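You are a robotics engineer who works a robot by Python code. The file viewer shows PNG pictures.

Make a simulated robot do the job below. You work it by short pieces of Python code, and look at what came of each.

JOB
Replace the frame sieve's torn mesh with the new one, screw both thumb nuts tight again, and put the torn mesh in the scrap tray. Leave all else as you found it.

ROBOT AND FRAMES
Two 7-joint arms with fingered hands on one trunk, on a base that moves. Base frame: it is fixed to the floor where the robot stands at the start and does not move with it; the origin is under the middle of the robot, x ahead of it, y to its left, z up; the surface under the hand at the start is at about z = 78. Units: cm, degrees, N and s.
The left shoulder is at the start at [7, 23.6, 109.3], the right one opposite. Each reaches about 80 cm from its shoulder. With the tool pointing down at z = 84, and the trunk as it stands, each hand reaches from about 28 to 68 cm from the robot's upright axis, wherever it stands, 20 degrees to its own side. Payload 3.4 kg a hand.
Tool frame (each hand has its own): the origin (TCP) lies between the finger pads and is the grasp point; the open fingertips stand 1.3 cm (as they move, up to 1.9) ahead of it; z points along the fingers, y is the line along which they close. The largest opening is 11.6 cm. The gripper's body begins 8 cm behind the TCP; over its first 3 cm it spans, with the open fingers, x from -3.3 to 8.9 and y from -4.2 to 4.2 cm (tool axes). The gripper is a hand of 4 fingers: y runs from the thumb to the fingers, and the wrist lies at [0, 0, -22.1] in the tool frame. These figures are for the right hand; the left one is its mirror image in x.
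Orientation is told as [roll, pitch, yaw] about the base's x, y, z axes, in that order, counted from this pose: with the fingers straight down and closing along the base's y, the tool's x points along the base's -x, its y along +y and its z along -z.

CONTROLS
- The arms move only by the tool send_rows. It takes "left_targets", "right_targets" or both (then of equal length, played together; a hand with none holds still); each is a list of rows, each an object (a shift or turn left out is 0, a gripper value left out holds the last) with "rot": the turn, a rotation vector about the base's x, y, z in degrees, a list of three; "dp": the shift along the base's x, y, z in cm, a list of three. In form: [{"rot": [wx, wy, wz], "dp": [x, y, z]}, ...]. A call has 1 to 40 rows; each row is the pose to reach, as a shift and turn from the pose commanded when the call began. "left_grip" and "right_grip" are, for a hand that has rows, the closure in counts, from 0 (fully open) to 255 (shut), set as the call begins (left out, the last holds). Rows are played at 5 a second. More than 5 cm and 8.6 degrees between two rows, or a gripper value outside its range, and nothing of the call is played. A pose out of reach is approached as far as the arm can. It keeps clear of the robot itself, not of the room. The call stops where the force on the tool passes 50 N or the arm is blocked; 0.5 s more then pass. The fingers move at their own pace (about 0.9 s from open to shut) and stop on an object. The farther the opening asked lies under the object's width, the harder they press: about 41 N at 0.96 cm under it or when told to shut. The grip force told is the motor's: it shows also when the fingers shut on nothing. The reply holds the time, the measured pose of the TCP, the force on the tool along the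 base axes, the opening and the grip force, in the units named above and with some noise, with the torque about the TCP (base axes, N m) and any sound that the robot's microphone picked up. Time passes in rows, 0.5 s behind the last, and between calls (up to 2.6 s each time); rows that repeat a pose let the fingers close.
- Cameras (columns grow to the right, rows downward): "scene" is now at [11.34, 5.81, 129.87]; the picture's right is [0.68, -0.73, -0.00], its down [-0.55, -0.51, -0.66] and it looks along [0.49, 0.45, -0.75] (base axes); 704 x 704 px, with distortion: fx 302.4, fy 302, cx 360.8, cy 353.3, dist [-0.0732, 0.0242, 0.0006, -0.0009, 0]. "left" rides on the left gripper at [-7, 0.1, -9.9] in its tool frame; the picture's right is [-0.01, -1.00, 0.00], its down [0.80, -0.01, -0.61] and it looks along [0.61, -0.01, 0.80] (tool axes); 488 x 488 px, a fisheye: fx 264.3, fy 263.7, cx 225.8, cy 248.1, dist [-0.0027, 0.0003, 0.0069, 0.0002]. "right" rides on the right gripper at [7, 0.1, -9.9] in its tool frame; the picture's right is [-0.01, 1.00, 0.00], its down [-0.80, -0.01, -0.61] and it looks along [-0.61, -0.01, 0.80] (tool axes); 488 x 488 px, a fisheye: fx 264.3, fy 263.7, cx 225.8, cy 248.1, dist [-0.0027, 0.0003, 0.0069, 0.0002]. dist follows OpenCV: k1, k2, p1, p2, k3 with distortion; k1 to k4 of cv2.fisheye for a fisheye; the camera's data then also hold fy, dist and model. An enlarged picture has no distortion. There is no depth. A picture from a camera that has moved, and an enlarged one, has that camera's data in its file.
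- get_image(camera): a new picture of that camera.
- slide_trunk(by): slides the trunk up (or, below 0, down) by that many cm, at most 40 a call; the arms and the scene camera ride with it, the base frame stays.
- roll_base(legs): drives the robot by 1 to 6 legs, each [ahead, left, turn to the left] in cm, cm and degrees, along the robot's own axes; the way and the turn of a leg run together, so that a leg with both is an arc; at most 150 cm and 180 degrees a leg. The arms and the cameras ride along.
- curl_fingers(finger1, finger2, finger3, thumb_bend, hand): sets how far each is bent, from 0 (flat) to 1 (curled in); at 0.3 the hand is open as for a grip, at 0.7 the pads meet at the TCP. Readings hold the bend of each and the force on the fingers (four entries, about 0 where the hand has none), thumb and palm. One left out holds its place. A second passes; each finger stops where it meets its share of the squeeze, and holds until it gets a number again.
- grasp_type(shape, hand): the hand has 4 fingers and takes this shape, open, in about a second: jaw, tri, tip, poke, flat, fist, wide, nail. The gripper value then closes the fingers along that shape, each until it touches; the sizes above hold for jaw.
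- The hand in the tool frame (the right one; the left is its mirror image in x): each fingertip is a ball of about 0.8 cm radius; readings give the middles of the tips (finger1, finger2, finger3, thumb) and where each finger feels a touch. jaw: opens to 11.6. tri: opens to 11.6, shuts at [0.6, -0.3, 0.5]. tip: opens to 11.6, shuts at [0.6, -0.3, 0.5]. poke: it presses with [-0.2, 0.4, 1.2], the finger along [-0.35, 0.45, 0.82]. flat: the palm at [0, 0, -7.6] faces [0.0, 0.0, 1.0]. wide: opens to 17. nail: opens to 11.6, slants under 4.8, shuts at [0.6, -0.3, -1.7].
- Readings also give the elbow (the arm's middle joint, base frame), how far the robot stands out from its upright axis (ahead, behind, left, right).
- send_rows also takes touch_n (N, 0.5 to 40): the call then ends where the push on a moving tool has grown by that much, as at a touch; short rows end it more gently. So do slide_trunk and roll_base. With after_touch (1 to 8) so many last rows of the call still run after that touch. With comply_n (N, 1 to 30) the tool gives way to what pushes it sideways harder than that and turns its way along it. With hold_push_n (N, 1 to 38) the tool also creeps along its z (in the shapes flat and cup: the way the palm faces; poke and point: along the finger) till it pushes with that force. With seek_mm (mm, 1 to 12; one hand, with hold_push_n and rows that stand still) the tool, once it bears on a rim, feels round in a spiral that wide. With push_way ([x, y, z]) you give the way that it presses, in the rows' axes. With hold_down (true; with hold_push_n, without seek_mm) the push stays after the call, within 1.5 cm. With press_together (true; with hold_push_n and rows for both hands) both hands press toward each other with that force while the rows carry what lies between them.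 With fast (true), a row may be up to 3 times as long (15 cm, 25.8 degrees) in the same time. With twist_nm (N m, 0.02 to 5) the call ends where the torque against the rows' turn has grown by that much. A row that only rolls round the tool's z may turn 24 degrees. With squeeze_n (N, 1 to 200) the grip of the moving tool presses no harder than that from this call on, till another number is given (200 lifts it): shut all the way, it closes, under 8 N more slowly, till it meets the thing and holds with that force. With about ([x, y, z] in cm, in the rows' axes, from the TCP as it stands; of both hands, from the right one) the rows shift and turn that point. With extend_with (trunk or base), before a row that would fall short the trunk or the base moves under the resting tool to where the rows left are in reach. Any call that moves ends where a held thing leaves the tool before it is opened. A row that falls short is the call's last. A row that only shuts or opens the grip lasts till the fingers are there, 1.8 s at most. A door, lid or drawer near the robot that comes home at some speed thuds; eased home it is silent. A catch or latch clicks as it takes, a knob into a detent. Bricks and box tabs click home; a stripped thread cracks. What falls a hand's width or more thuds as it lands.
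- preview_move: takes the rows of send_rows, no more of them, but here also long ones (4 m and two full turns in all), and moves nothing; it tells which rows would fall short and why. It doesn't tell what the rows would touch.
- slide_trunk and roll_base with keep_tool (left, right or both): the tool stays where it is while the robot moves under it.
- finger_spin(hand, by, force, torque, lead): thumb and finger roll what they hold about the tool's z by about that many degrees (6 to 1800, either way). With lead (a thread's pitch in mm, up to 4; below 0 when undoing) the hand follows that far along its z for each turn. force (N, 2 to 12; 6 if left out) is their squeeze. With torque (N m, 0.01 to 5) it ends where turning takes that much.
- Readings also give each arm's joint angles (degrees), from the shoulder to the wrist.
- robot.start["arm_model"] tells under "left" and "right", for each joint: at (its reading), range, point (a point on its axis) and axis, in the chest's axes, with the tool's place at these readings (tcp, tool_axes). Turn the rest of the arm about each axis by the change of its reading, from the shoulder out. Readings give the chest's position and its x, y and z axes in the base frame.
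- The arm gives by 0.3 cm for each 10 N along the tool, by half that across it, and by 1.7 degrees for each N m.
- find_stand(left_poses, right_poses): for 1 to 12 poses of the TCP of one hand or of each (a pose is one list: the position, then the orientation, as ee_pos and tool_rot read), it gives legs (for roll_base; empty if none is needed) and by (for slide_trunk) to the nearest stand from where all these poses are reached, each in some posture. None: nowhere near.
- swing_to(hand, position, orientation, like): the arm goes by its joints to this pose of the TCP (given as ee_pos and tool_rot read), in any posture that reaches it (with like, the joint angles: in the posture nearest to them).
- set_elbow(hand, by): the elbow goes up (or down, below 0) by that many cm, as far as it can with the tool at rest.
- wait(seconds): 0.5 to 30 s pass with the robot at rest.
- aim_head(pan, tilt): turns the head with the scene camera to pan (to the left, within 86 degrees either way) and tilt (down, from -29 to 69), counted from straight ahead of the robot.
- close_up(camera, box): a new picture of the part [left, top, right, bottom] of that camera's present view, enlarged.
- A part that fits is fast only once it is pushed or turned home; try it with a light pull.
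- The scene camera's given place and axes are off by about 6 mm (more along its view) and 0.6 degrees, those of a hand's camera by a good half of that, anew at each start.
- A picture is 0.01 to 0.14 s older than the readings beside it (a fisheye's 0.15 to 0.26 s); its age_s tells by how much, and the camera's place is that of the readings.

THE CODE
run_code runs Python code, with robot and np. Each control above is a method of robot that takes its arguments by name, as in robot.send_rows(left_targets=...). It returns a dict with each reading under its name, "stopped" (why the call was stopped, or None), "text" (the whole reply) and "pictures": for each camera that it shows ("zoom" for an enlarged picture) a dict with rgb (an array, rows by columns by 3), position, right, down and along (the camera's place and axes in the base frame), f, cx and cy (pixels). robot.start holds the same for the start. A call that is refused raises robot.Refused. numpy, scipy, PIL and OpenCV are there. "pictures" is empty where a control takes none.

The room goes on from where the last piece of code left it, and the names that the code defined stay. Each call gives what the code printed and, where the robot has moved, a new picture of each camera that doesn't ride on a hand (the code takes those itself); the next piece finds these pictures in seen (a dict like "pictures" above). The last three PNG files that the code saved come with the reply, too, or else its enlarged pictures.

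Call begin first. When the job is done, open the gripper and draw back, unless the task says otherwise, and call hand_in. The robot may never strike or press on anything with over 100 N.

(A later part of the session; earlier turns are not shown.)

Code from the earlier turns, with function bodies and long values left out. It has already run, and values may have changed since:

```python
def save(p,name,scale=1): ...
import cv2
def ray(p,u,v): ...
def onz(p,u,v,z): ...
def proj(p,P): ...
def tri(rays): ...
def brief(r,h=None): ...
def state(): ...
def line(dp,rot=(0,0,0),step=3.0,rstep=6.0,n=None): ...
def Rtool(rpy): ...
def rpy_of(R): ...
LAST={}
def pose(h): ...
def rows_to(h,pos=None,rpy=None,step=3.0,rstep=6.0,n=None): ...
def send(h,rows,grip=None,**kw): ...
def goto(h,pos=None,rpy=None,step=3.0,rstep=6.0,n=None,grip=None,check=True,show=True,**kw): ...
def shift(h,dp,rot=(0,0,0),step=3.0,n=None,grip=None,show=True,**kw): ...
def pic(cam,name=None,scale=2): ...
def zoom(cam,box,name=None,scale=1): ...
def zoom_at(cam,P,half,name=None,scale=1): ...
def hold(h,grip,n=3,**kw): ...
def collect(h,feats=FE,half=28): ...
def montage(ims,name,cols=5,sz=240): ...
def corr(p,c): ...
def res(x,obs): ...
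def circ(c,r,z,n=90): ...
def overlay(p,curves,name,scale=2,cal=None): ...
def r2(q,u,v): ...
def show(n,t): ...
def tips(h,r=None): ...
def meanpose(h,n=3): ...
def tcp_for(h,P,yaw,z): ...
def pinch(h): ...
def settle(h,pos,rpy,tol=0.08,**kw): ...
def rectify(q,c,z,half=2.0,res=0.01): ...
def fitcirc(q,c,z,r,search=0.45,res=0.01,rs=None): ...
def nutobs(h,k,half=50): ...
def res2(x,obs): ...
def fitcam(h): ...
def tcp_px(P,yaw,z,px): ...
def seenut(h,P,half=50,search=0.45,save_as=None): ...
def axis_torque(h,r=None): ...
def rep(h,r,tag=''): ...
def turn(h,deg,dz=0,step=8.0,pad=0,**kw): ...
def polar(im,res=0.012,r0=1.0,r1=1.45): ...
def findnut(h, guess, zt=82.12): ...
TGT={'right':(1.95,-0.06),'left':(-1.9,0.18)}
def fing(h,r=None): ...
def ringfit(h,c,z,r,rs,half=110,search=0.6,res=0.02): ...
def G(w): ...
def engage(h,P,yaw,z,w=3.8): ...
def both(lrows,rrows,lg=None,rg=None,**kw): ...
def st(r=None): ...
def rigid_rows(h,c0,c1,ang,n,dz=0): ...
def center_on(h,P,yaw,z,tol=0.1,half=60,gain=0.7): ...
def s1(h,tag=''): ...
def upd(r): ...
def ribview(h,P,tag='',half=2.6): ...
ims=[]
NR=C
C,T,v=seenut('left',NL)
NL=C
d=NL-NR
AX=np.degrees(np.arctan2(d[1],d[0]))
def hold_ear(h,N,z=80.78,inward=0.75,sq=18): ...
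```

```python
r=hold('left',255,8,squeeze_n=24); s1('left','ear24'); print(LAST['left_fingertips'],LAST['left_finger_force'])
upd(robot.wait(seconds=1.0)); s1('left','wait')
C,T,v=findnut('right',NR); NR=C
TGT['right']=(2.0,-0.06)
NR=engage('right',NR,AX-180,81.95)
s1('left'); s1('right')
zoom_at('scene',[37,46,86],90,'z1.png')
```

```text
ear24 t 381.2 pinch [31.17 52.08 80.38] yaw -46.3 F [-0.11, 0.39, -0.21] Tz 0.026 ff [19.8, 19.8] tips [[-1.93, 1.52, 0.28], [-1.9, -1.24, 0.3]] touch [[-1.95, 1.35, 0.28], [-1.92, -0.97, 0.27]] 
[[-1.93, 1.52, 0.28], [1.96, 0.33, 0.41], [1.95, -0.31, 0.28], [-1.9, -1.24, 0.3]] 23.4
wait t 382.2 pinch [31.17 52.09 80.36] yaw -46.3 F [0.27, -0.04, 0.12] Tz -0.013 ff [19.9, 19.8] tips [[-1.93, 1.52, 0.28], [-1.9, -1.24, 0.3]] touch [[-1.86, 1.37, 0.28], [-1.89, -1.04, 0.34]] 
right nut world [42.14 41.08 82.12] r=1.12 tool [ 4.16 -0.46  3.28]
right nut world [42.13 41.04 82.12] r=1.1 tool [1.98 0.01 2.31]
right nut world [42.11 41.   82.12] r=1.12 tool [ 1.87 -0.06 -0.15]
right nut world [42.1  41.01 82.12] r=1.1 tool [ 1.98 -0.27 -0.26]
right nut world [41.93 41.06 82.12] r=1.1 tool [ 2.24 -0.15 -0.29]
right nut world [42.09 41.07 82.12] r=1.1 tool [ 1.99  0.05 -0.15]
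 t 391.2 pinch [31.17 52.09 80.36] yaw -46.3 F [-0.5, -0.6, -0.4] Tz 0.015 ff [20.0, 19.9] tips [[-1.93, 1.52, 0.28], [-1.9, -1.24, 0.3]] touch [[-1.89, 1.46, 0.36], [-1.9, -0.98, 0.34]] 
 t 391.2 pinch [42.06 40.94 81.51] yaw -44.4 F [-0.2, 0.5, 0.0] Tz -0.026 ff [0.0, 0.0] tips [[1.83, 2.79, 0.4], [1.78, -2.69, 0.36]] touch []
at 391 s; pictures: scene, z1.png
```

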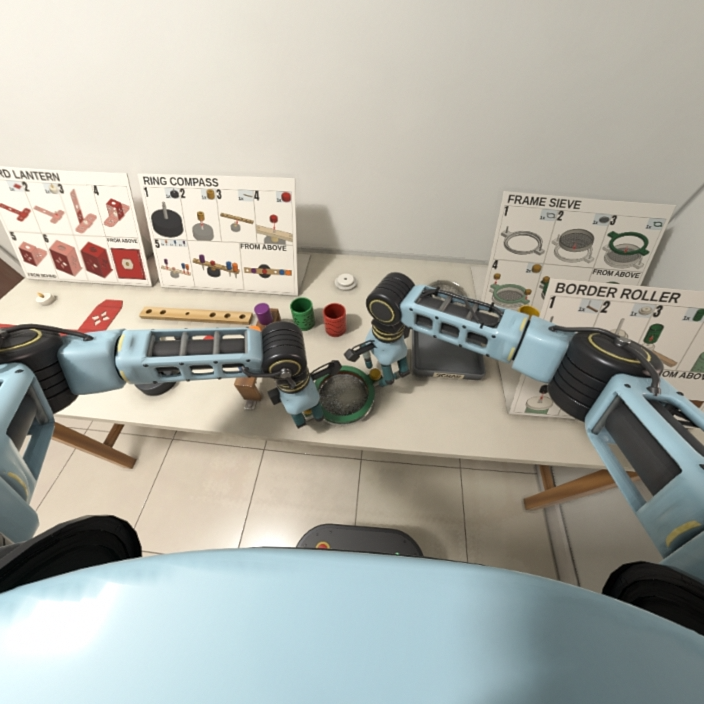

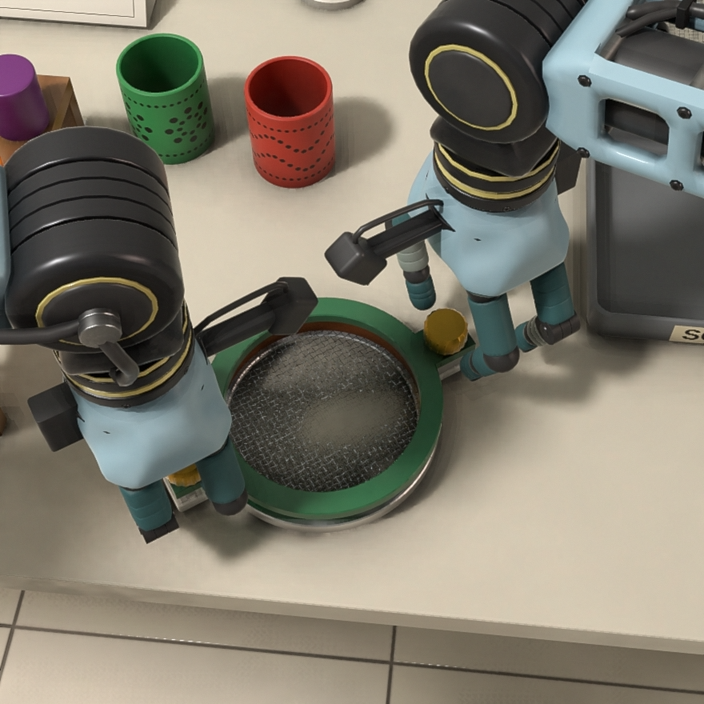

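```python
r=hold('left',255,3,squeeze_n=15); s1('left','ear15')
ims=[]; ribview('right',NR,'before')
r=upd(robot.finger_spin(hand='right',by=-30,force=12,lead=-1.0)); print(r['text'])
ribview('right',NR,'after')
montage(ims,'m.png',cols=2,sz=400)
```

```text
ear15 t 392.3 pinch [31.17 52.08 80.39] yaw -46.3 F [0.21, -0.26, -0.12] Tz -0.029 ff [13.9, 13.8] tips [[-1.93, 1.52, 0.28], [-1.9, -1.24, 0.3]] touch [[-1.96, 1.44, 0.34], [-1.93, -1.03, 0.33]] 
   nut [41.99 41.07 82.12] 1.08 tool [ 2.04  0.03 -0.16]
clock: 399.1
left_ee_pos: [29.67, 53.52, 80.68]
left_tool_rot: [-0.1, 0.3, -46.0]
left_ft_force: [-1.6, 3.0, -4.3]
left_mean force: [-1.46, 2.06, -2.26]
left_wrist_torque: [0.1, 0.05, 0.1]
left_width: 0.83
left_finger_force: 14.6
left_shape: tip
left_bend: [0.67, 0.69, 0.75, 0.66]
left_finger forces: [17.0, 0.1, 0.0, 0.0, 13.5, 0.1]
left_fingertips: [[-1.96, 1.29, 0.32], [1.88, 0.76, 0.6], [1.84, 0.15, -0.03], [-1.79, -1.11, 0.29]]
left_touch: [[-1.93, 1.34, 0.45], -, -, [-1.8, -1.21, 0.12]]
left_joint angles: [66.3, 45.4, -96.1, 113.8, -115.0, 76.6, -73.9]
left_elbow: [13.75, 78.49, 110.97]
right_ee_pos: [43.72, 39.52, 83.37]
right_tool_rot: [0.3, 0.3, -14.1]
right_ft_force: [1.1, -3.9, 14.1]
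right_mean force: [1.27, -3.38, 5.4]
right_wrist_torque: [0.24, 0.21, 0.0]
right_width: 2.06
right_finger_force: 0.1
right_shape: tip
right_bend: [0.66, 0.63, 0.63, 0.63]
right_finger forces: [13.9, 0.0, 0.0, 0.0, 0.1, 0.0]
right_fingertips: [[1.93, 1.45, 0.16], [-1.97, 1.8, 0.35], [-1.89, -1.77, 0.36], [1.84, -1.75, 0.51]]
right_touch: [[1.95, 1.55, 1.18], -, -, -]
right_joint angles: [65.9, 14.0, -82.7, 75.6, 67.3, -85.0, -4.8]
right_elbow: [31.56, 11.56, 109.12]
trunk travel left (down, up): [-70.7, 23.3]
robot x, y, heading: [-5.62, 32.9, 10.1]
stands out: [54.0, 26.3, 47.4, 34.1]
chest position: [-4.72, 33.02, 119.98]
chest axes: [[0.9843, 0.1762, -0.0016], [-0.1762, 0.9844, -0.0003], [0.0015, 0.0005, 1.0]]
head pan, tilt: [5.1, 55.0]
stops so far: 1, the hardest at 94 N
fingers rolled: -30.0
strokes: 1
   nut [42.24 41.32 82.12] 1.1 tool [1.87 1.38 1.27]
at 399 s; pictures: scene, m.png
```

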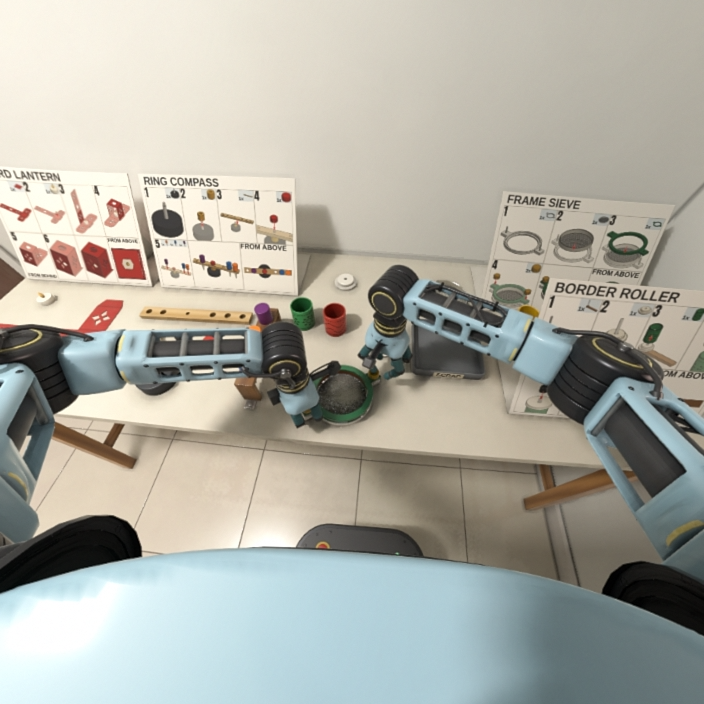

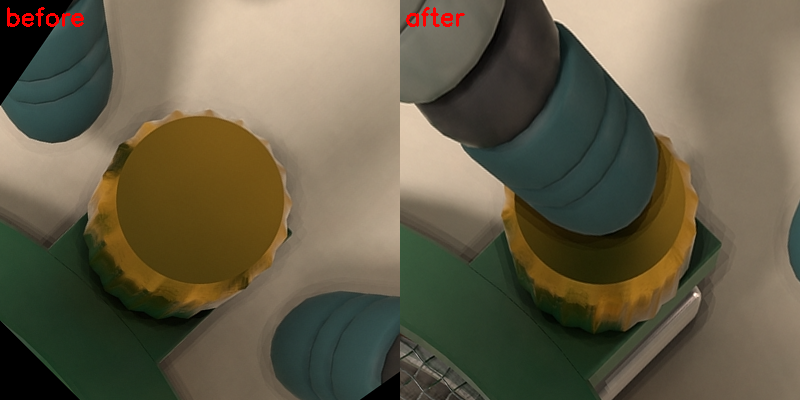

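```python
shift('right',[0,0,1.6],step=0.8,show=False); hold('right',G(3.8),3); s1('right'); s1('left')
C,T,v=findnut('right',[42.2,41.3]); NR=C
C,T,v=seenut('left',NL,search=0.6); NL=C
d=NL-NR; AX=np.degrees(np.arctan2(d[1],d[0])); print(np.linalg.norm(d),AX,(NL+NR)/2)
zoom_at('left',NL,70,'o1.png',2)
NR=engage('right',NR,AX-180-20,82.1)
s1('right'); s1('left')
```

```text
t 401.3 pinch [41.78 40.11 83.96] yaw -14.0 F [0.16, 0.11, 0.13] Tz -0.007 ff [0.0, 0.0] tips [[1.91, 2.7, 0.48], [1.9, -2.76, 0.54]] touch [] 
 t 401.3 pinch [31.1  51.97 80.23] yaw -46.2 F [-0.19, 0.48, -2.49] Tz 0.026 ff [17.9, 15.2] tips [[-1.96, 1.29, 0.32], [-1.79, -1.11, 0.29]] touch [[-1.9, 1.34, 0.43], [-1.73, -1.09, 0.19]] 
right nut world [42.3  41.12 82.12] r=1.1 tool [1.64 1.11 2.29]
left nut world [31.11 52.49 82.12] r=1.08 tool [-1.52  0.36 -1.44]
15.95524113591675 134.543528041786 [36.70409068 46.80579184 82.12      ]
right nut world [42.35 41.1  82.12] r=1.1 tool [1.72 0.1  2.17]
right nut world [42.27 41.19 82.12] r=1.12 tool [ 2.31 -0.11 -0.01]
right nut world [42.28 41.11 82.12] r=1.1 tool [ 2.01 -0.24 -0.08]
right nut world [42.2  41.26 82.12] r=1.08 tool [ 2.05  0.09 -0.03]
right nut world [42.3  41.07 82.12] r=1.1 tool [ 1.85 -0.06  0.03]
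 t 413.2 pinch [42.38 41.06 81.62] yaw -65.3 F [0.1, 0.1, -0.1] Tz 0.013 ff [0.0, 0.0] tips [[1.91, 2.7, 0.48], [1.9, -2.76, 0.54]] touch [] 
 t 413.2 pinch [31.1  51.96 80.23] yaw -46.3 F [0.3, -0.3, -2.1] Tz 0.080 ff [16.1, 19.2] tips [[-1.96, 1.29, 0.32], [-1.79, -1.11, 0.29]] touch [[-1.84, 1.26, 0.34], [-1.73, -1.1, 0.29]]
at 413 s; pictures: scene, o1.png
```

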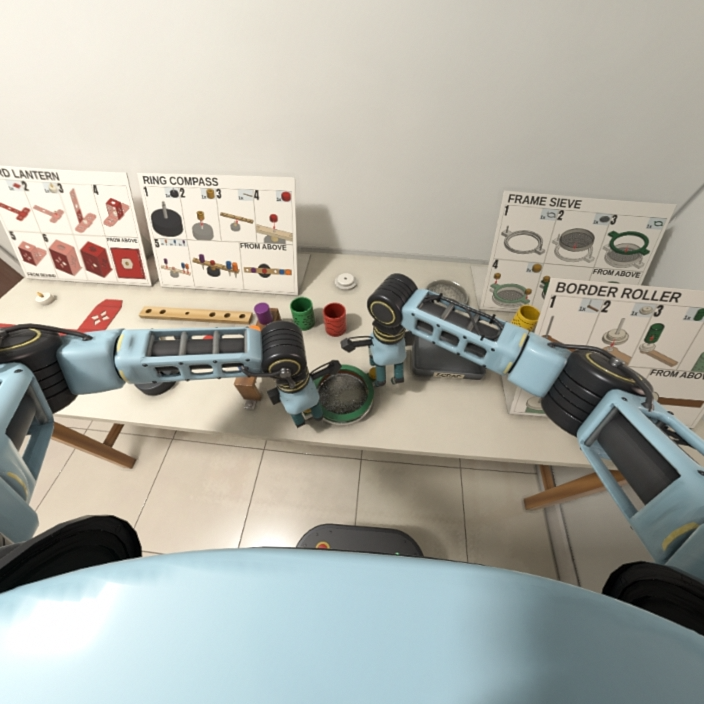

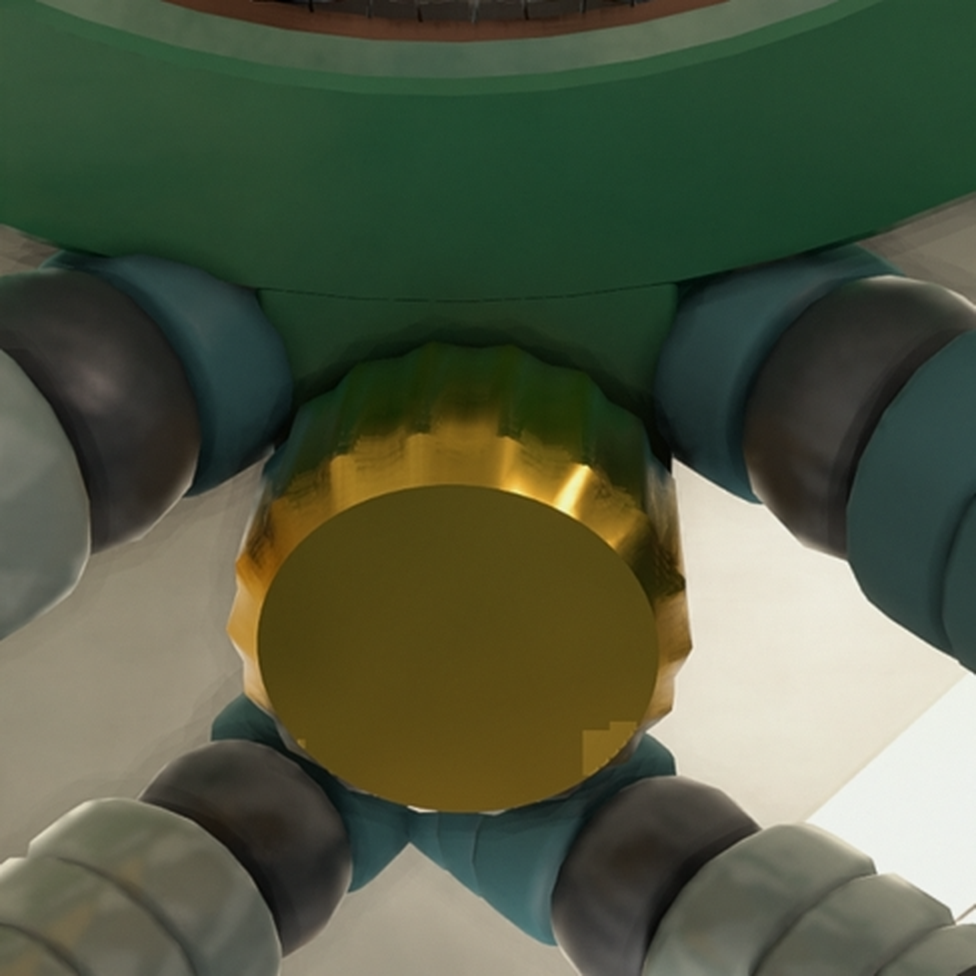

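```python
zoom_at('scene',[35,48,82],70,'z1.png')
for i in range(8):
    shift('left',[0,0,-0.2],n=1,show=False); upd(robot.wait(seconds=0.5)); s1('left')
    if LAST['left_mean force'][2]>0.3: break
print(LAST['left_fingertips'])
zoom_at('left',NL,70,'o1.png',2)
zoom_at('scene',[35,48,82],70,'z2.png')
```

```text
t 414.5 pinch [31.14 52.06 80.15] yaw -46.3 F [-0.54, 0.11, -1.97] Tz 0.046 ff [15.7, 19.2] tips [[-1.96, 1.29, 0.32], [-1.79, -1.11, 0.29]] touch [[-1.86, 1.29, 0.27], [-1.76, -1.05, 0.24]] 
 t 415.8 pinch [31.15 52.14 79.91] yaw -46.3 F [-0.28, 0.8, -2.01] Tz 0.033 ff [15.1, 19.0] tips [[-1.96, 1.29, 0.32], [-1.79, -1.11, 0.29]] touch [[-1.91, 1.31, 0.34], [-1.84, -1.1, 0.2]] 
 t 417.1 pinch [31.25 52.04 79.63] yaw -46.3 F [0.07, -0.1, -2.18] Tz -0.020 ff [15.5, 18.3] tips [[-1.96, 1.29, 0.32], [-1.79, -1.11, 0.29]] touch [[-1.89, 1.31, 0.29], [-1.86, -1.13, 0.31]] 
 t 418.4 pinch [31.13 52.17 79.58] yaw -46.3 F [0.27, -0.2, -1.89] Tz 0.019 ff [15.9, 18.0] tips [[-1.96, 1.29, 0.32], [-1.89, -1.05, 0.41]] touch [[-1.85, 1.34, 0.28], [-1.91, -1.08, 0.27]] 
 t 419.7 pinch [31.14 52.15 79.56] yaw -46.3 F [-0.88, 2.21, 3.25] Tz 0.053 ff [19.9, 18.5] tips [[-1.96, 1.29, 0.32], [-1.78, -0.96, 0.26]] touch [[-1.88, 1.26, 0.56], [-1.8, -1.1, 0.43]] 
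[[-1.96, 1.29, 0.32], [1.97, 0.78, 0.6], [1.84, 0.15, -0.03], [-1.78, -0.96, 0.26]]
at 420 s; pictures: scene, z1.png, o1.png, z2.png
```

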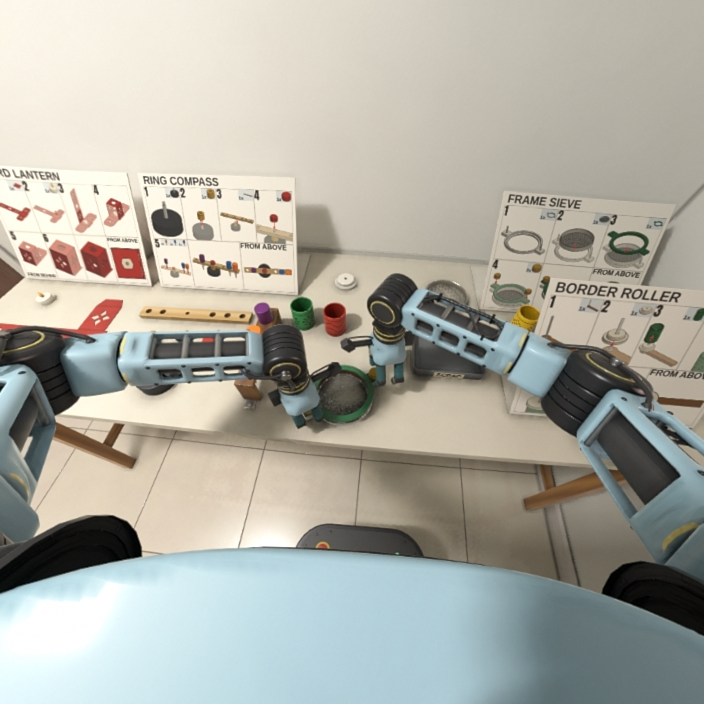

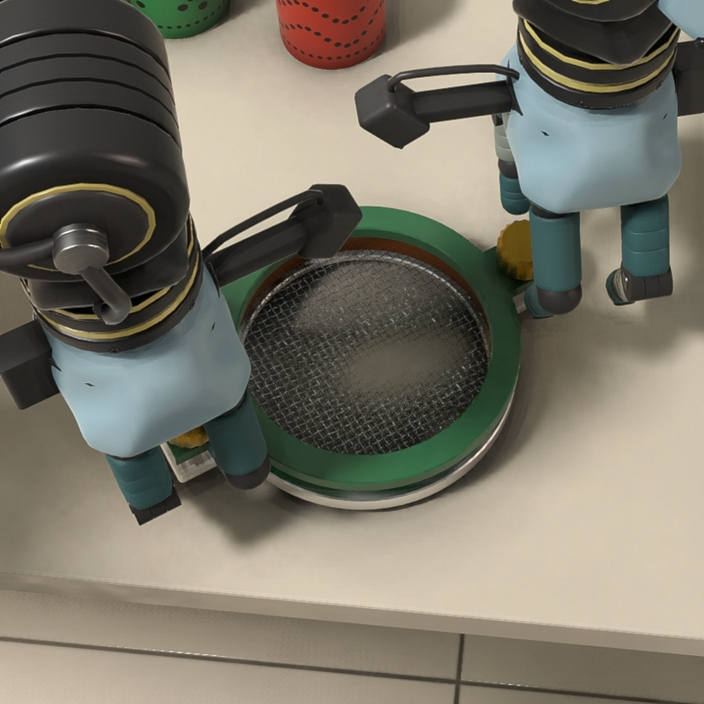

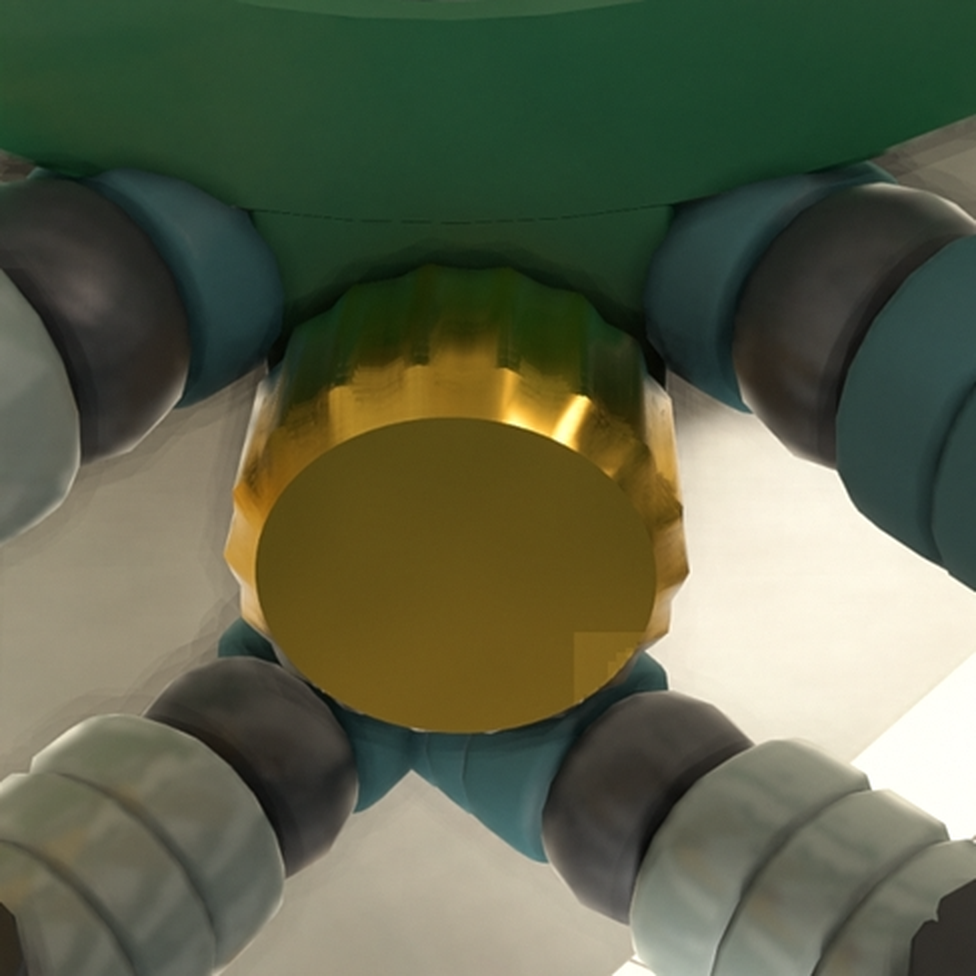

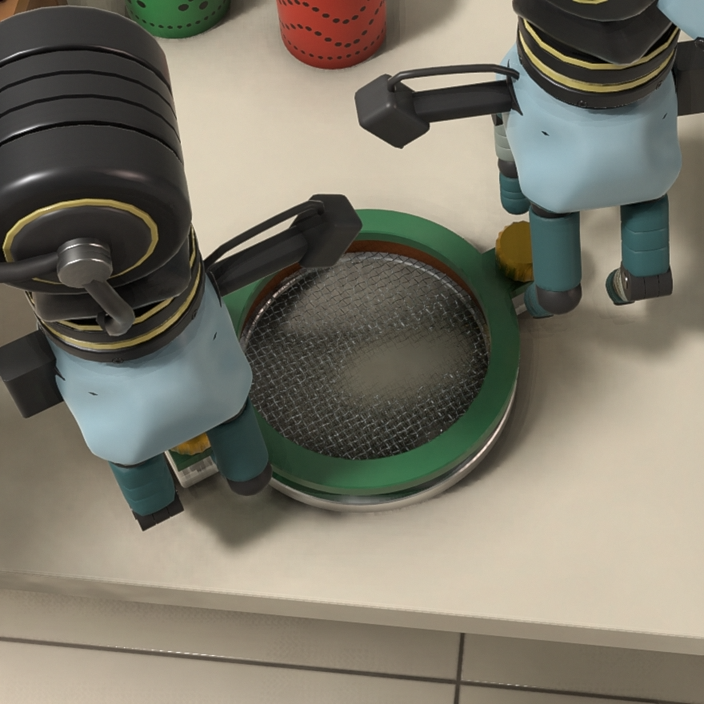

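```python
def ribphase(h,P,show=None,search=0.5):
    z=zoom_at(h,P,60); q=corr(z,h)
    C,rr,vis=fitcirc(q,P,P[2],1.1,search=search,rs=[1.06,1.08,1.1,1.12,1.14,1.16])
    # rib tips lie ~0.17 under the top, radius 1.27; use the side away from the camera
    cam=q['position']; a0=np.arctan2(C[1]-cam[1],C[0]-cam[0])
    a=a0+np.radians(np.arange(-50,50,0.5)); best=None
    sig=[]
    for rad in [1.22,1.24,1.26]:
        Pts=np.stack([C[0]+rad*rr/1.1*np.cos(a),C[1]+rad*rr/1.1*np.sin(a),np.full(len(a),C[2]-0.17)],1)
        uv=proj(q,Pts).astype(np.float32); c=cv2.remap(z['rgb'],uv[None,:,0],uv[None,:,1],cv2.INTER_LINEAR)[0].astype(float)
        sig.append((c[:,0]-c[:,2])/(c.sum(1)+1))
    s=np.mean(sig,0); s=s-np.polyval(np.polyfit(a-a0,s,2),a-a0)
    f=(s*np.exp(1j*18*a)).sum(); ph=(np.degrees(np.angle(f))/18)%20
    im=rectify(q,C,P[2],2.2,0.011)
    for k in range(18):
        t=np.radians(ph+20*k); cv2.circle(im,(int(200-1.45/.011*np.sin(t)),int(200-1.45/.011*np.cos(t))),2,(255,0,0),-1)
    if show is not None: cv2.putText(im,show,(5,25),0,0.8,(255,0,0),2); ims.append(im)
    p,R=pose(h); T=R.T@(C-p)
    print(f'   nut {C.round(2)} r={rr} tool {T.round(2)} rib {ph:.1f} q={abs(f)/len(a):.4f}'); return C,ph
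ims=[]
C,T,v=seenut('right',NR); e=np.array([T[0]-TGT['right'][0],T[1]-TGT['right'][1],0]); dp=pose('right')[1]@e*0.7; dp[2]=82.17-pose('right')[0][2]
shift('right',dp,n=2,show=False)
NR,ph=ribphase('right',C,'before')
hold('right',255,8,squeeze_n=15); s1('right','grip')
turn('right',17,step=8.55); s1('right','turn'); s1('left')
hold('right',G(3.6),3)
NR,ph=ribphase('right',NR,'after')
montage(ims,'m.png',cols=2,sz=400)
```

```text
right nut world [42.11 41.36 82.12] r=1.1 tool [ 2.27 -0.09 -0.03]
   nut [42.26 41.18 82.12] r=1.1 tool [ 1.88  0.02 -0.03] rib 15.9 q=0.0277
grip t 424.1 pinch [42.24 41.18 81.6 ] yaw -65.4 F [0.01, -0.1, 0.12] Tz -0.021 ff [12.8, 12.9] tips [[1.82, 1.8, 0.41], [1.91, -1.77, 0.39]] touch [[1.88, 1.32, 0.44], [1.88, -1.18, 0.42]] 
turn t 425.1 pinch [42.4  41.24 82.54] yaw -48.8 F [2.9, -3.8, 17.3] Tz -0.076 ff [25.3, 20.4] tips [[1.92, 1.22, 0.12], [1.98, -1.26, 0.22]] touch [[2.0, 1.17, 0.77], [1.93, -1.32, 0.89]] 
 t 425.1 pinch [30.96 52.16 79.57] yaw -46.3 F [-2.1, 2.3, 1.9] Tz 0.059 ff [16.2, 15.4] tips [[-1.96, 1.29, 0.32], [-1.93, -0.95, 0.32]] touch [[-1.91, 1.31, 0.48], [-1.82, -1.12, 0.48]] 
   nut [42.25 41.34 82.12] r=1.1 tool [ 2.04 -0.19  0.92] rib 17.6 q=0.0344
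at 427 s; pictures: scene, m.png
```

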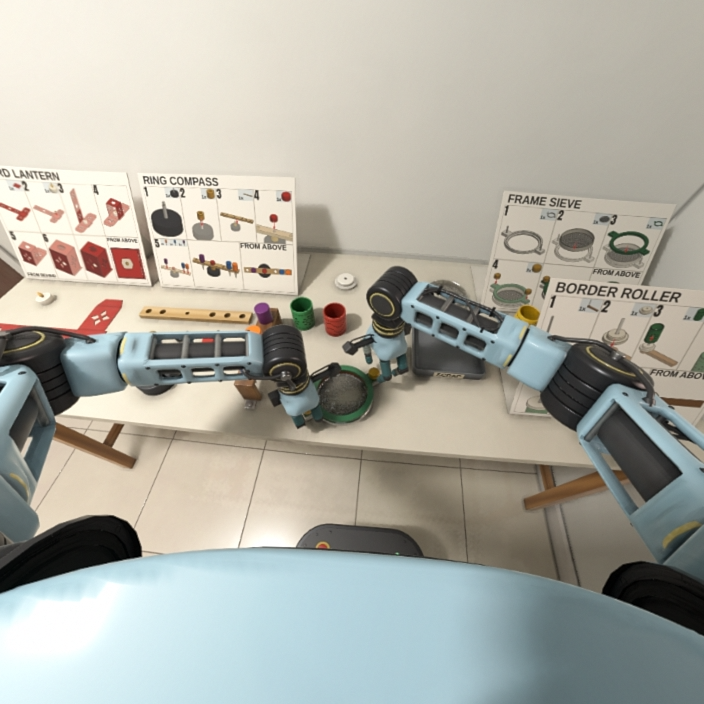

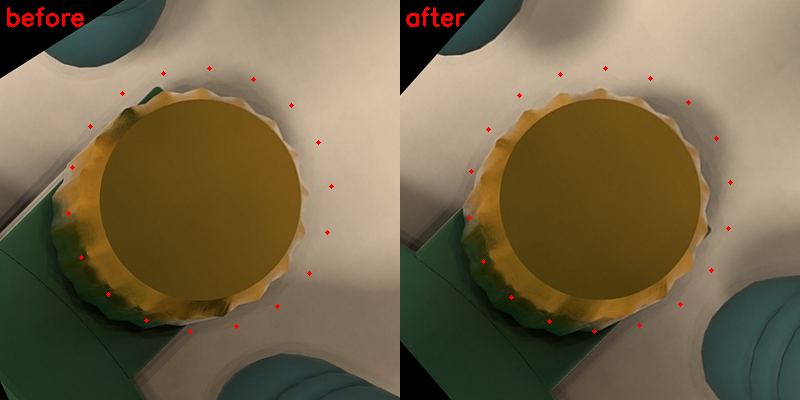

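```python
def recenter(h,P,z,gain=0.8):
    C,T,v=seenut(h,P); e=np.array([T[0]-TGT[h][0],T[1]-TGT[h][1],0]); dp=pose(h)[1]@e*gain; dp[2]=z-pose(h)[0][2]
    if np.linalg.norm(dp)>0.12: shift(h,dp,step=0.4,show=False,touch_n=8)
    return C
def probe(h,sq=9,n=8):
    hold(h,255,n,squeeze_n=sq); r=LAST; t=r[h+'_fingertips']; to=r.get(h+'_touch') or [None]*4
    print('PROBE yaw',r[h+'_tool_rot'][2],'z',r[h+'_ee_pos'][2],'D %.2f'%((t[0][1]-t[3][1])/2),'tips',t[0],t[3],'touch',to[0],to[3],'ff',r[h+'_finger forces'][0],r[h+'_finger forces'][4],'F',r[h+'_mean force'],'Tz %.3f'%axis_torque(h),r['stopped'] or '')
    hold(h,G(3.6),3)
print(AX-180)
turn('right',-68-LAST['right_tool_rot'][2]); NR=recenter('right',NR,82.0)
for i in range(6):
    NR=recenter('right',NR,82.0)
    probe('right')
    if i<5: turn('right',9,step=9 and 4.5)
s1('left')
```

```text
-45.456471958213996
right nut world [42.17 41.42 82.12] r=1.12 tool [2.18 0.02 0.04]
right nut world [42.07 41.36 82.12] r=1.1 tool [ 2.03 -0.17 -0.13]
PROBE yaw -68.2 z 81.97 D 1.79 tips [1.94, 1.78, 0.48] [1.86, -1.81, 0.36] touch [1.94, 1.15, 0.41] [1.95, -1.31, 0.43] ff 8.0 7.6 F [0.06, 0.22, -0.09] Tz -0.007 
right nut world [42.12 41.38 82.12] r=1.1 tool [ 2.06 -0.15 -0.07]
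PROBE yaw -59.1 z 82.03 D 1.88 tips [1.94, 1.95, 0.42] [1.86, -1.8, 0.45] touch [1.88, 1.3, 0.43] [1.82, -1.29, 0.42] ff 7.4 7.7 F [-0.28, -0.12, 0.02] Tz -0.026 
right nut world [42.18 41.28 82.12] r=1.1 tool [ 1.93 -0.14 -0.12]
PROBE yaw -49.8 z 81.96 D 1.85 tips [1.85, 1.9, 0.37] [1.84, -1.8, 0.35] touch [1.84, 1.33, 0.41] [2.02, -1.35, 0.44] ff 7.5 8.0 F [-0.21, -0.27, 0.14] Tz 0.044 
right nut world [42.13 41.42 82.12] r=1.1 tool [ 2.02 -0.01 -0.11]
PROBE yaw -41.0 z 81.96 D 1.85 tips [1.89, 1.9, 0.33] [1.86, -1.81, 0.47] touch [1.71, 1.33, 0.39] [1.94, -1.25, 0.32] ff 7.9 8.0 F [-0.09, -0.05, 0.15] Tz -0.012 
right nut world [42.13 41.35 82.12] r=1.1 tool [ 2.04 -0.05 -0.11]
PROBE yaw -32.3 z 81.99 D 1.77 tips [1.99, 1.77, 0.43] [1.91, -1.78, 0.43] touch [1.91, 1.29, 0.54] [1.78, -1.33, 0.4] ff 8.7 8.1 F [0.15, 0.43, 0.0] Tz -0.032 
right nut world [42.21 41.32 82.12] r=1.1 tool [ 2.14 -0.04  0.07]
PROBE yaw -22.9 z 81.88 D 1.88 tips [1.88, 1.8, 0.38] [1.99, -1.95, 0.43] touch [1.78, 1.37, 0.41] [1.82, -1.3, 0.43] ff 6.6 7.3 F [-0.27, -0.03, 0.06] Tz 0.027 
 t 460.2 pinch [31.09 52.09 79.44] yaw -46.4 F [-0.16, -0.03, 1.21] Tz 0.013 ff [16.1, 16.1] tips [[-1.96, 1.29, 0.32], [-1.93, -0.95, 0.32]] touch [[-1.88, 1.32, 0.6], [-1.76, -1.08, 0.58]]
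at 460 s; pictures: scene, 849_zoom.png, 855_zoom.png, 861_zoom.png
```

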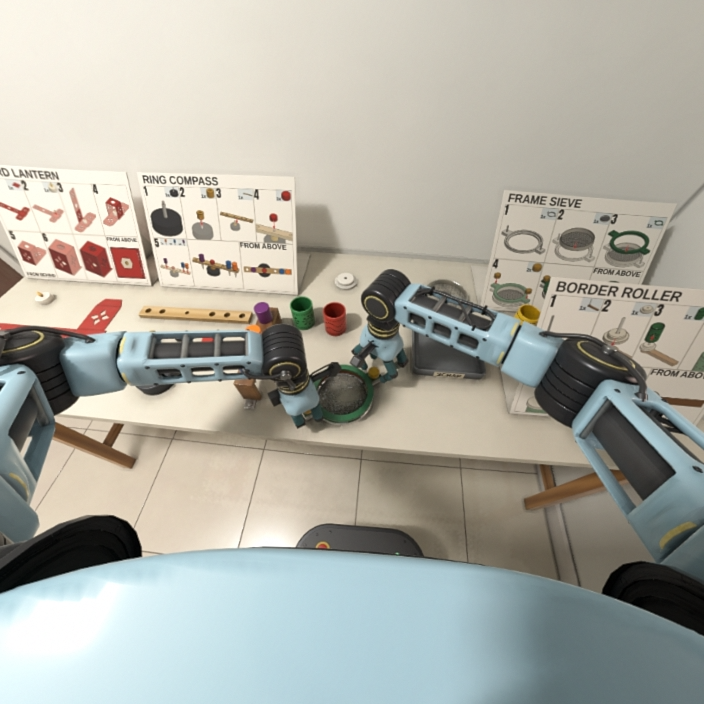

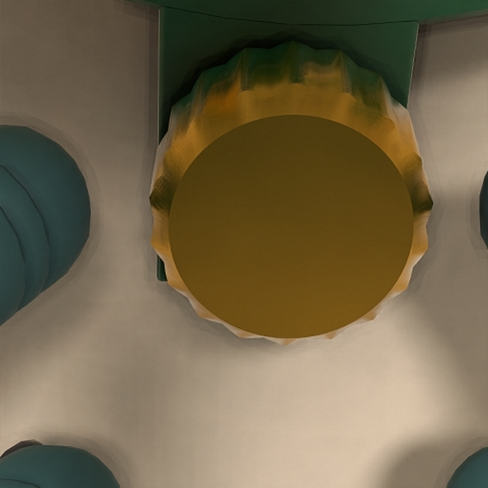

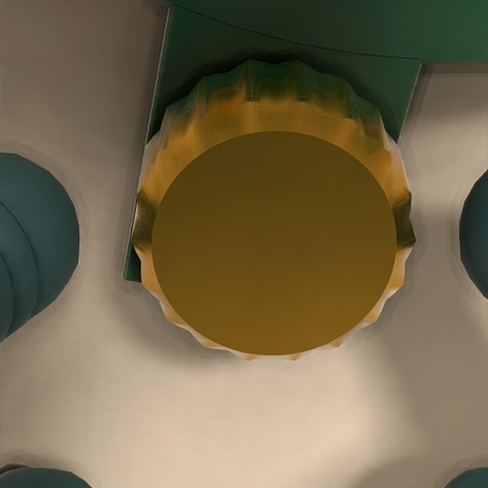

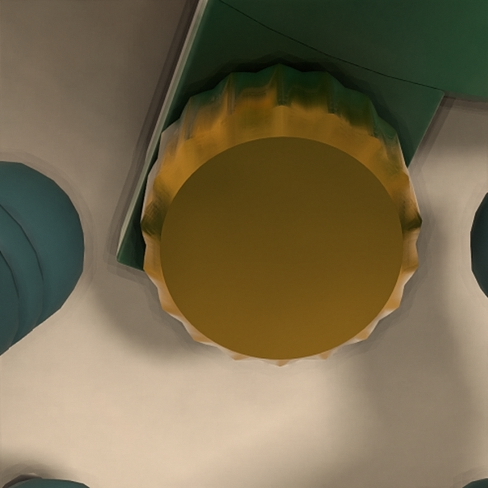

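```python
turn('right',-53-LAST['right_tool_rot'][2]); NR=recenter('right',NR,81.82); NR=recenter('right',NR,81.82)
ims=[]
NR,ph=ribphase('right',NR,'before')
hold('right',255,8,squeeze_n=26); s1('right','grip')
for i in range(5):
    t=LAST['right_fingertips']
    if (t[0][1]-t[3][1])/2<1.62 or abs(LAST['right_ft_force'][2])>6: print('abort'); break
    turn('right',3); s1('right','turn'); print('     leftF',LAST['left_ft_force'])
    ribphase('right',NR,str(3*i+3))
hold('right',G(3.6),3)
NR,ph=ribphase('right',NR,'after')
montage(ims,'m.png',cols=4,sz=300)
```

```text
right nut world [42.25 41.36 82.12] r=1.1 tool [ 1.84  0.06 -0.27]
right nut world [42.25 41.42 82.12] r=1.1 tool [ 2.02 -0.03 -0.29]
   nut [42.25 41.41 82.12] r=1.1 tool [ 2.02 -0.04 -0.29] rib 18.0 q=0.0237
grip t 465.3 pinch [42.49 41.27 81.26] yaw -53.1 F [0.34, -0.51, 0.02] Tz 0.009 ff [22.2, 22.0] tips [[1.91, 1.73, 0.37], [1.87, -1.82, 0.31]] touch [[2.02, 1.22, 0.41], [2.02, -1.31, 0.24]] 
turn t 466.0 pinch [42.4  41.25 81.26] yaw -50.1 F [2.2, -2.0, 0.3] Tz -0.082 ff [22.1, 20.8] tips [[1.91, 1.73, 0.37], [1.87, -1.82, 0.31]] touch [[2.04, 1.29, 0.44], [1.95, -1.25, 0.34]] 
     leftF [-1.1, 1.6, 1.6]
   nut [42.21 41.41 82.12] r=1.12 tool [ 2.15 -0.04 -0.41] rib 18.2 q=0.0230
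turn t 466.6 pinch [42.56 41.31 81.3 ] yaw -47.4 F [2.9, -2.9, -0.1] Tz -0.067 ff [21.7, 20.4] tips [[1.9, 1.51, 0.32], [1.98, -1.6, 0.21]] touch [[2.08, 1.24, 0.34], [1.95, -1.29, 0.11]] 
     leftF [-0.8, 1.7, 2.1]
   nut [42.23 41.37 82.12] r=1.1 tool [ 2.17 -0.2  -0.37] rib 19.8 q=0.0251
abort
   nut [42.13 41.38 82.12] r=1.1 tool [ 1.96 -0.11 -0.35] rib 17.8 q=0.0258
at 468 s; pictures: scene, m.png
```

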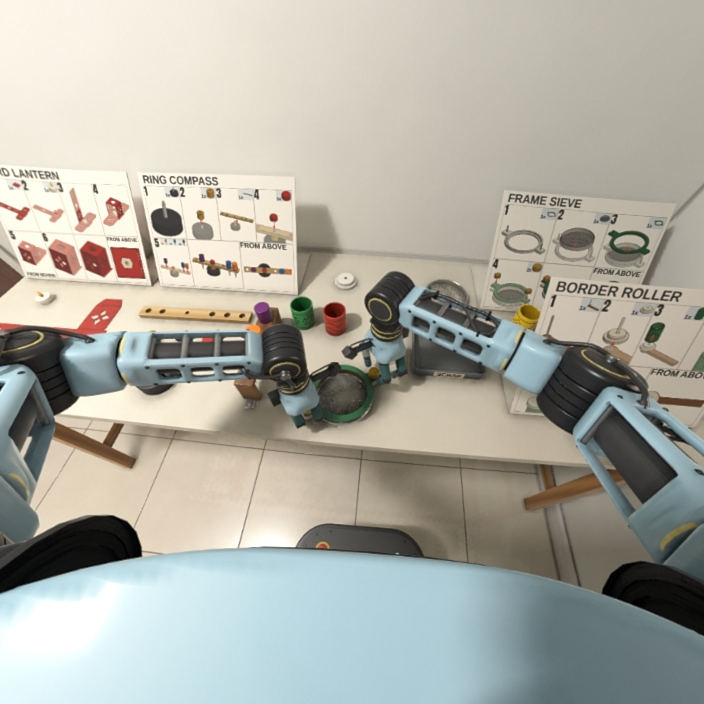

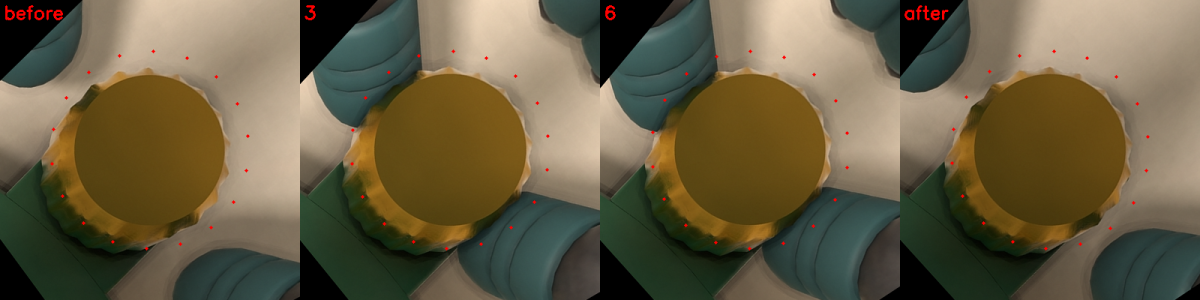

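```python
def avg(h,n=4,tag=''):
    Ts=[];Fs=[]
    for i in range(n):
        upd(robot.wait(seconds=0.5)); Ts.append(axis_torque(h)); Fs.append(LAST[h+'_mean force'])
    r=LAST; t=r[h+'_fingertips']; to=r.get(h+'_touch') or [None]*4; R=pose(h)[1]
    print(tag,'yaw',r[h+'_tool_rot'][2],'z',r[h+'_ee_pos'][2],'Tz',np.round(Ts,2),'Ftool',(R.T@np.mean(Fs,0)).round(1),'D %.2f'%((t[0][1]-t[3][1])/2),'tips',t[0],t[3],'touch',to[0],to[3],'ff',r[h+'_finger forces'][0],r[h+'_finger forces'][4])
    return np.mean(Ts)
turn('right',-57-LAST['right_tool_rot'][2]); NR=recenter('right',NR,81.85); NR=recenter('right',NR,81.85)
hold('right',255,8,squeeze_n=11); avg('right',3,'grip')
for i in range(6):
    if abs(LAST['right_ft_force'][2])>6: print('abort'); break
    turn('right',4); avg('right',3,'turn')
hold('right',G(3.6),3)
ims=[]; NR,ph=ribphase('right',NR,'after'); montage(ims,'m.png',cols=1,sz=300)
```

```text
right nut world [42.16 41.32 82.12] r=1.1 tool [ 1.96 -0.14 -0.22]
right nut world [42.15 41.33 82.12] r=1.1 tool [ 1.98 -0.14 -0.22]
grip yaw -56.7 z 81.86 Tz [0.01 0.01 0.01] Ftool [-1.   0.2  0.2] D 1.81 tips [1.93, 1.72, 0.53] [1.85, -1.9, 0.38] touch [2.03, 1.23, 0.57] [1.86, -1.35, 0.38] ff 10.4 10.4
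turn yaw -53.2 z 81.88 Tz [-0.03 -0.03 -0.01] Ftool [-2.2  0.8 -0.1] D 1.81 tips [1.93, 1.72, 0.53] [1.85, -1.9, 0.38] touch [2.02, 1.19, 0.53] [2.01, -1.35, 0.36] ff 10.7 8.8
turn yaw -49.2 z 81.83 Tz [-0.06 -0.01 -0.01] Ftool [-2.5 -0.2  0.3] D 1.56 tips [1.87, 1.4, 0.4] [1.83, -1.72, 0.4] touch [2.02, 1.18, 0.36] [1.9, -1.42, 0.39] ff 8.9 8.6
turn yaw -45.1 z 81.9 Tz [-0.03 -0.05 -0.05] Ftool [-5.2 -0.5 -0.8] D 1.42 tips [1.86, 1.23, 0.27] [1.81, -1.61, 0.4] touch [1.86, 0.97, 0.3] [1.94, -1.43, 0.33] ff 10.2 9.1
turn yaw -41.0 z 81.82 Tz [-0.12 -0.11 -0.14] Ftool [-5.5 -0.3 -1.2] D 1.46 tips [1.92, 1.27, 0.48] [1.87, -1.65, 0.3] touch [1.89, 1.13, 0.28] [1.8, -1.42, 0.29] ff 12.4 9.5
turn yaw -36.9 z 81.87 Tz [-0.04 -0.04 -0.03] Ftool [-5.9 -0.2 -1.2] D 1.44 tips [1.92, 1.27, 0.48] [1.89, -1.6, 0.33] touch [1.98, 1.18, 0.22] [1.89, -1.43, 0.24] ff 10.8 9.9
turn yaw -33.0 z 81.88 Tz [-0.02 -0.   -0.05] Ftool [-5.6 -0.1 -0.9] D 1.44 tips [1.92, 1.27, 0.48] [1.89, -1.6, 0.33] touch [1.95, 1.09, 0.3] [1.81, -1.31, 0.51] ff 10.4 10.5
   nut [42.   41.28 82.12] r=1.1 tool [ 2.07 -0.18 -0.36] rib 14.9 q=0.0285
at 489 s; pictures: scene, m.png
```

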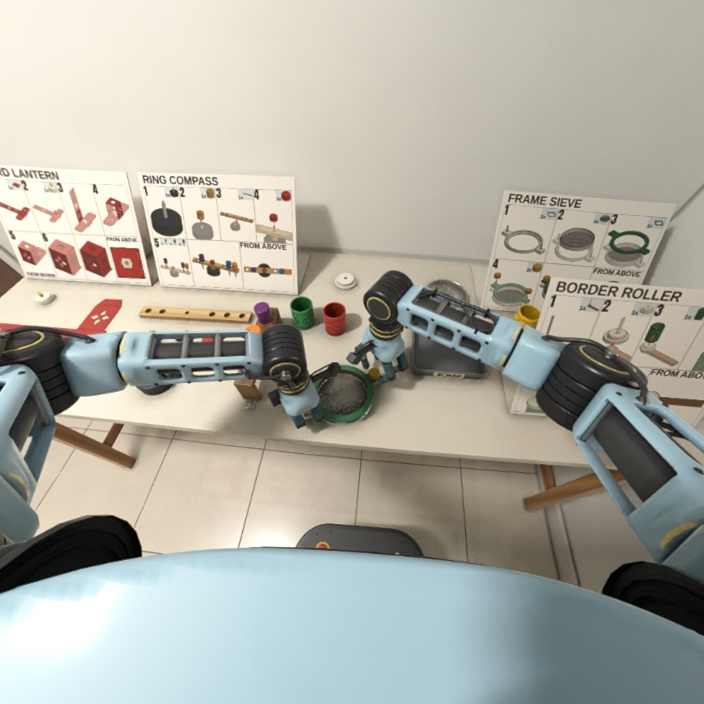

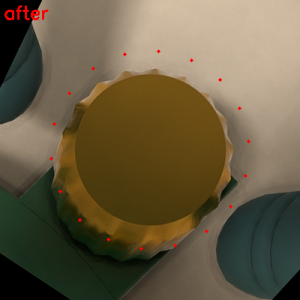

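```python
turn('right',-62-LAST['right_tool_rot'][2]); NR=recenter('right',NR,81.85); NR=recenter('right',NR,81.85)
ims=[]; ribphase('right',NR,'open')
hold('right',255,8,squeeze_n=11); avg('right',1,'grip'); ribphase('right',NR,'0')
for i in range(6):
    if abs(LAST['right_ft_force'][2])>6: print('abort'); break
    turn('right',5); avg('right',1,'turn'); ribphase('right',NR,str(5*i+5))
hold('right',G(3.6),3)
NR,ph=ribphase('right',NR,'after'); montage(ims,'m.png',cols=3,sz=400)
```

```text
right nut world [42.06 41.27 82.12] r=1.1 tool [ 2.02 -0.26 -0.43]
right nut world [41.93 41.33 82.12] r=1.1 tool [ 2.05 -0.07 -0.21]
   nut [41.94 41.33 82.12] r=1.1 tool [ 2.05 -0.06 -0.21] rib 14.5 q=0.0213
grip yaw -62.0 z 81.87 Tz [0.04] Ftool [ 0.2 -0.3 -0.1] D 1.89 tips [1.88, 1.85, 0.44] [1.87, -1.92, 0.43] touch [1.72, 1.22, 0.4] [1.91, -1.24, 0.31] ff 9.5 10.0
   nut [41.96 41.33 82.12] r=1.1 tool [ 2.03 -0.03 -0.25] rib 13.7 q=0.0192
turn yaw -57.3 z 81.88 Tz [-0.04] Ftool [-0.1 -0.3 -0.2] D 1.89 tips [1.88, 1.85, 0.44] [1.87, -1.92, 0.43] touch [1.8, 1.28, 0.43] [1.95, -1.3, 0.4] ff 9.3 9.5
   nut [42.05 41.3  82.12] r=1.1 tool [ 1.95 -0.14 -0.24] rib 15.0 q=0.0255
turn yaw -52.4 z 81.93 Tz [0.] Ftool [1.2 0.1 0.2] D 1.89 tips [1.88, 1.85, 0.44] [1.87, -1.92, 0.43] touch [1.74, 1.16, 0.38] [1.98, -1.29, 0.34] ff 9.6 9.1
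   nut [42.11 41.42 82.12] r=1.1 tool [ 2.09 -0.08 -0.19] rib 19.7 q=0.0256
turn yaw -47.4 z 81.86 Tz [-0.02] Ftool [1.6 0.3 0.2] D 1.89 tips [1.88, 1.85, 0.44] [1.87, -1.92, 0.43] touch [1.86, 1.19, 0.41] [1.97, -1.29, 0.41] ff 9.8 9.3
   nut [42.02 41.3  82.12] r=1.1 tool [ 2.   -0.16 -0.26] rib 4.3 q=0.0239
turn yaw -42.1 z 81.75 Tz [-0.03] Ftool [ 0.9 -0.3 -0.4] D 1.89 tips [1.88, 1.85, 0.44] [1.87, -1.92, 0.43] touch [1.87, 1.14, 0.37] [2.04, -1.35, 0.42] ff 9.8 9.3
   nut [42.14 41.31 82.12] r=1.12 tool [ 1.9  -0.06 -0.37] rib 8.9 q=0.0226
turn yaw -37.1 z 81.85 Tz [-0.02] Ftool [0.5 0.3 0.3] D 1.89 tips [1.88, 1.85, 0.44] [1.87, -1.92, 0.43] touch [1.79, 1.19, 0.44] [2.01, -1.27, 0.39] ff 9.6 9.5
   nut [42.18 41.3  82.12] r=1.1 tool [ 2.06  0.   -0.28] rib 14.1 q=0.0249
turn yaw -32.2 z 81.9 Tz [-0.02] Ftool [ 1.   0.1 -0. ] D 1.89 tips [1.88, 1.85, 0.44] [1.87, -1.92, 0.43] touch [1.81, 1.22, 0.4] [2.02, -1.31, 0.35] ff 9.8 9.3
   nut [42.05 41.13 82.12] r=1.1 tool [ 2.04 -0.29 -0.23] rib 18.8 q=0.0248
   nut [42.12 41.3  82.12] r=1.1 tool [ 1.93  0.05 -0.21] rib 19.6 q=0.0277
at 503 s; pictures: scene, m.png
```

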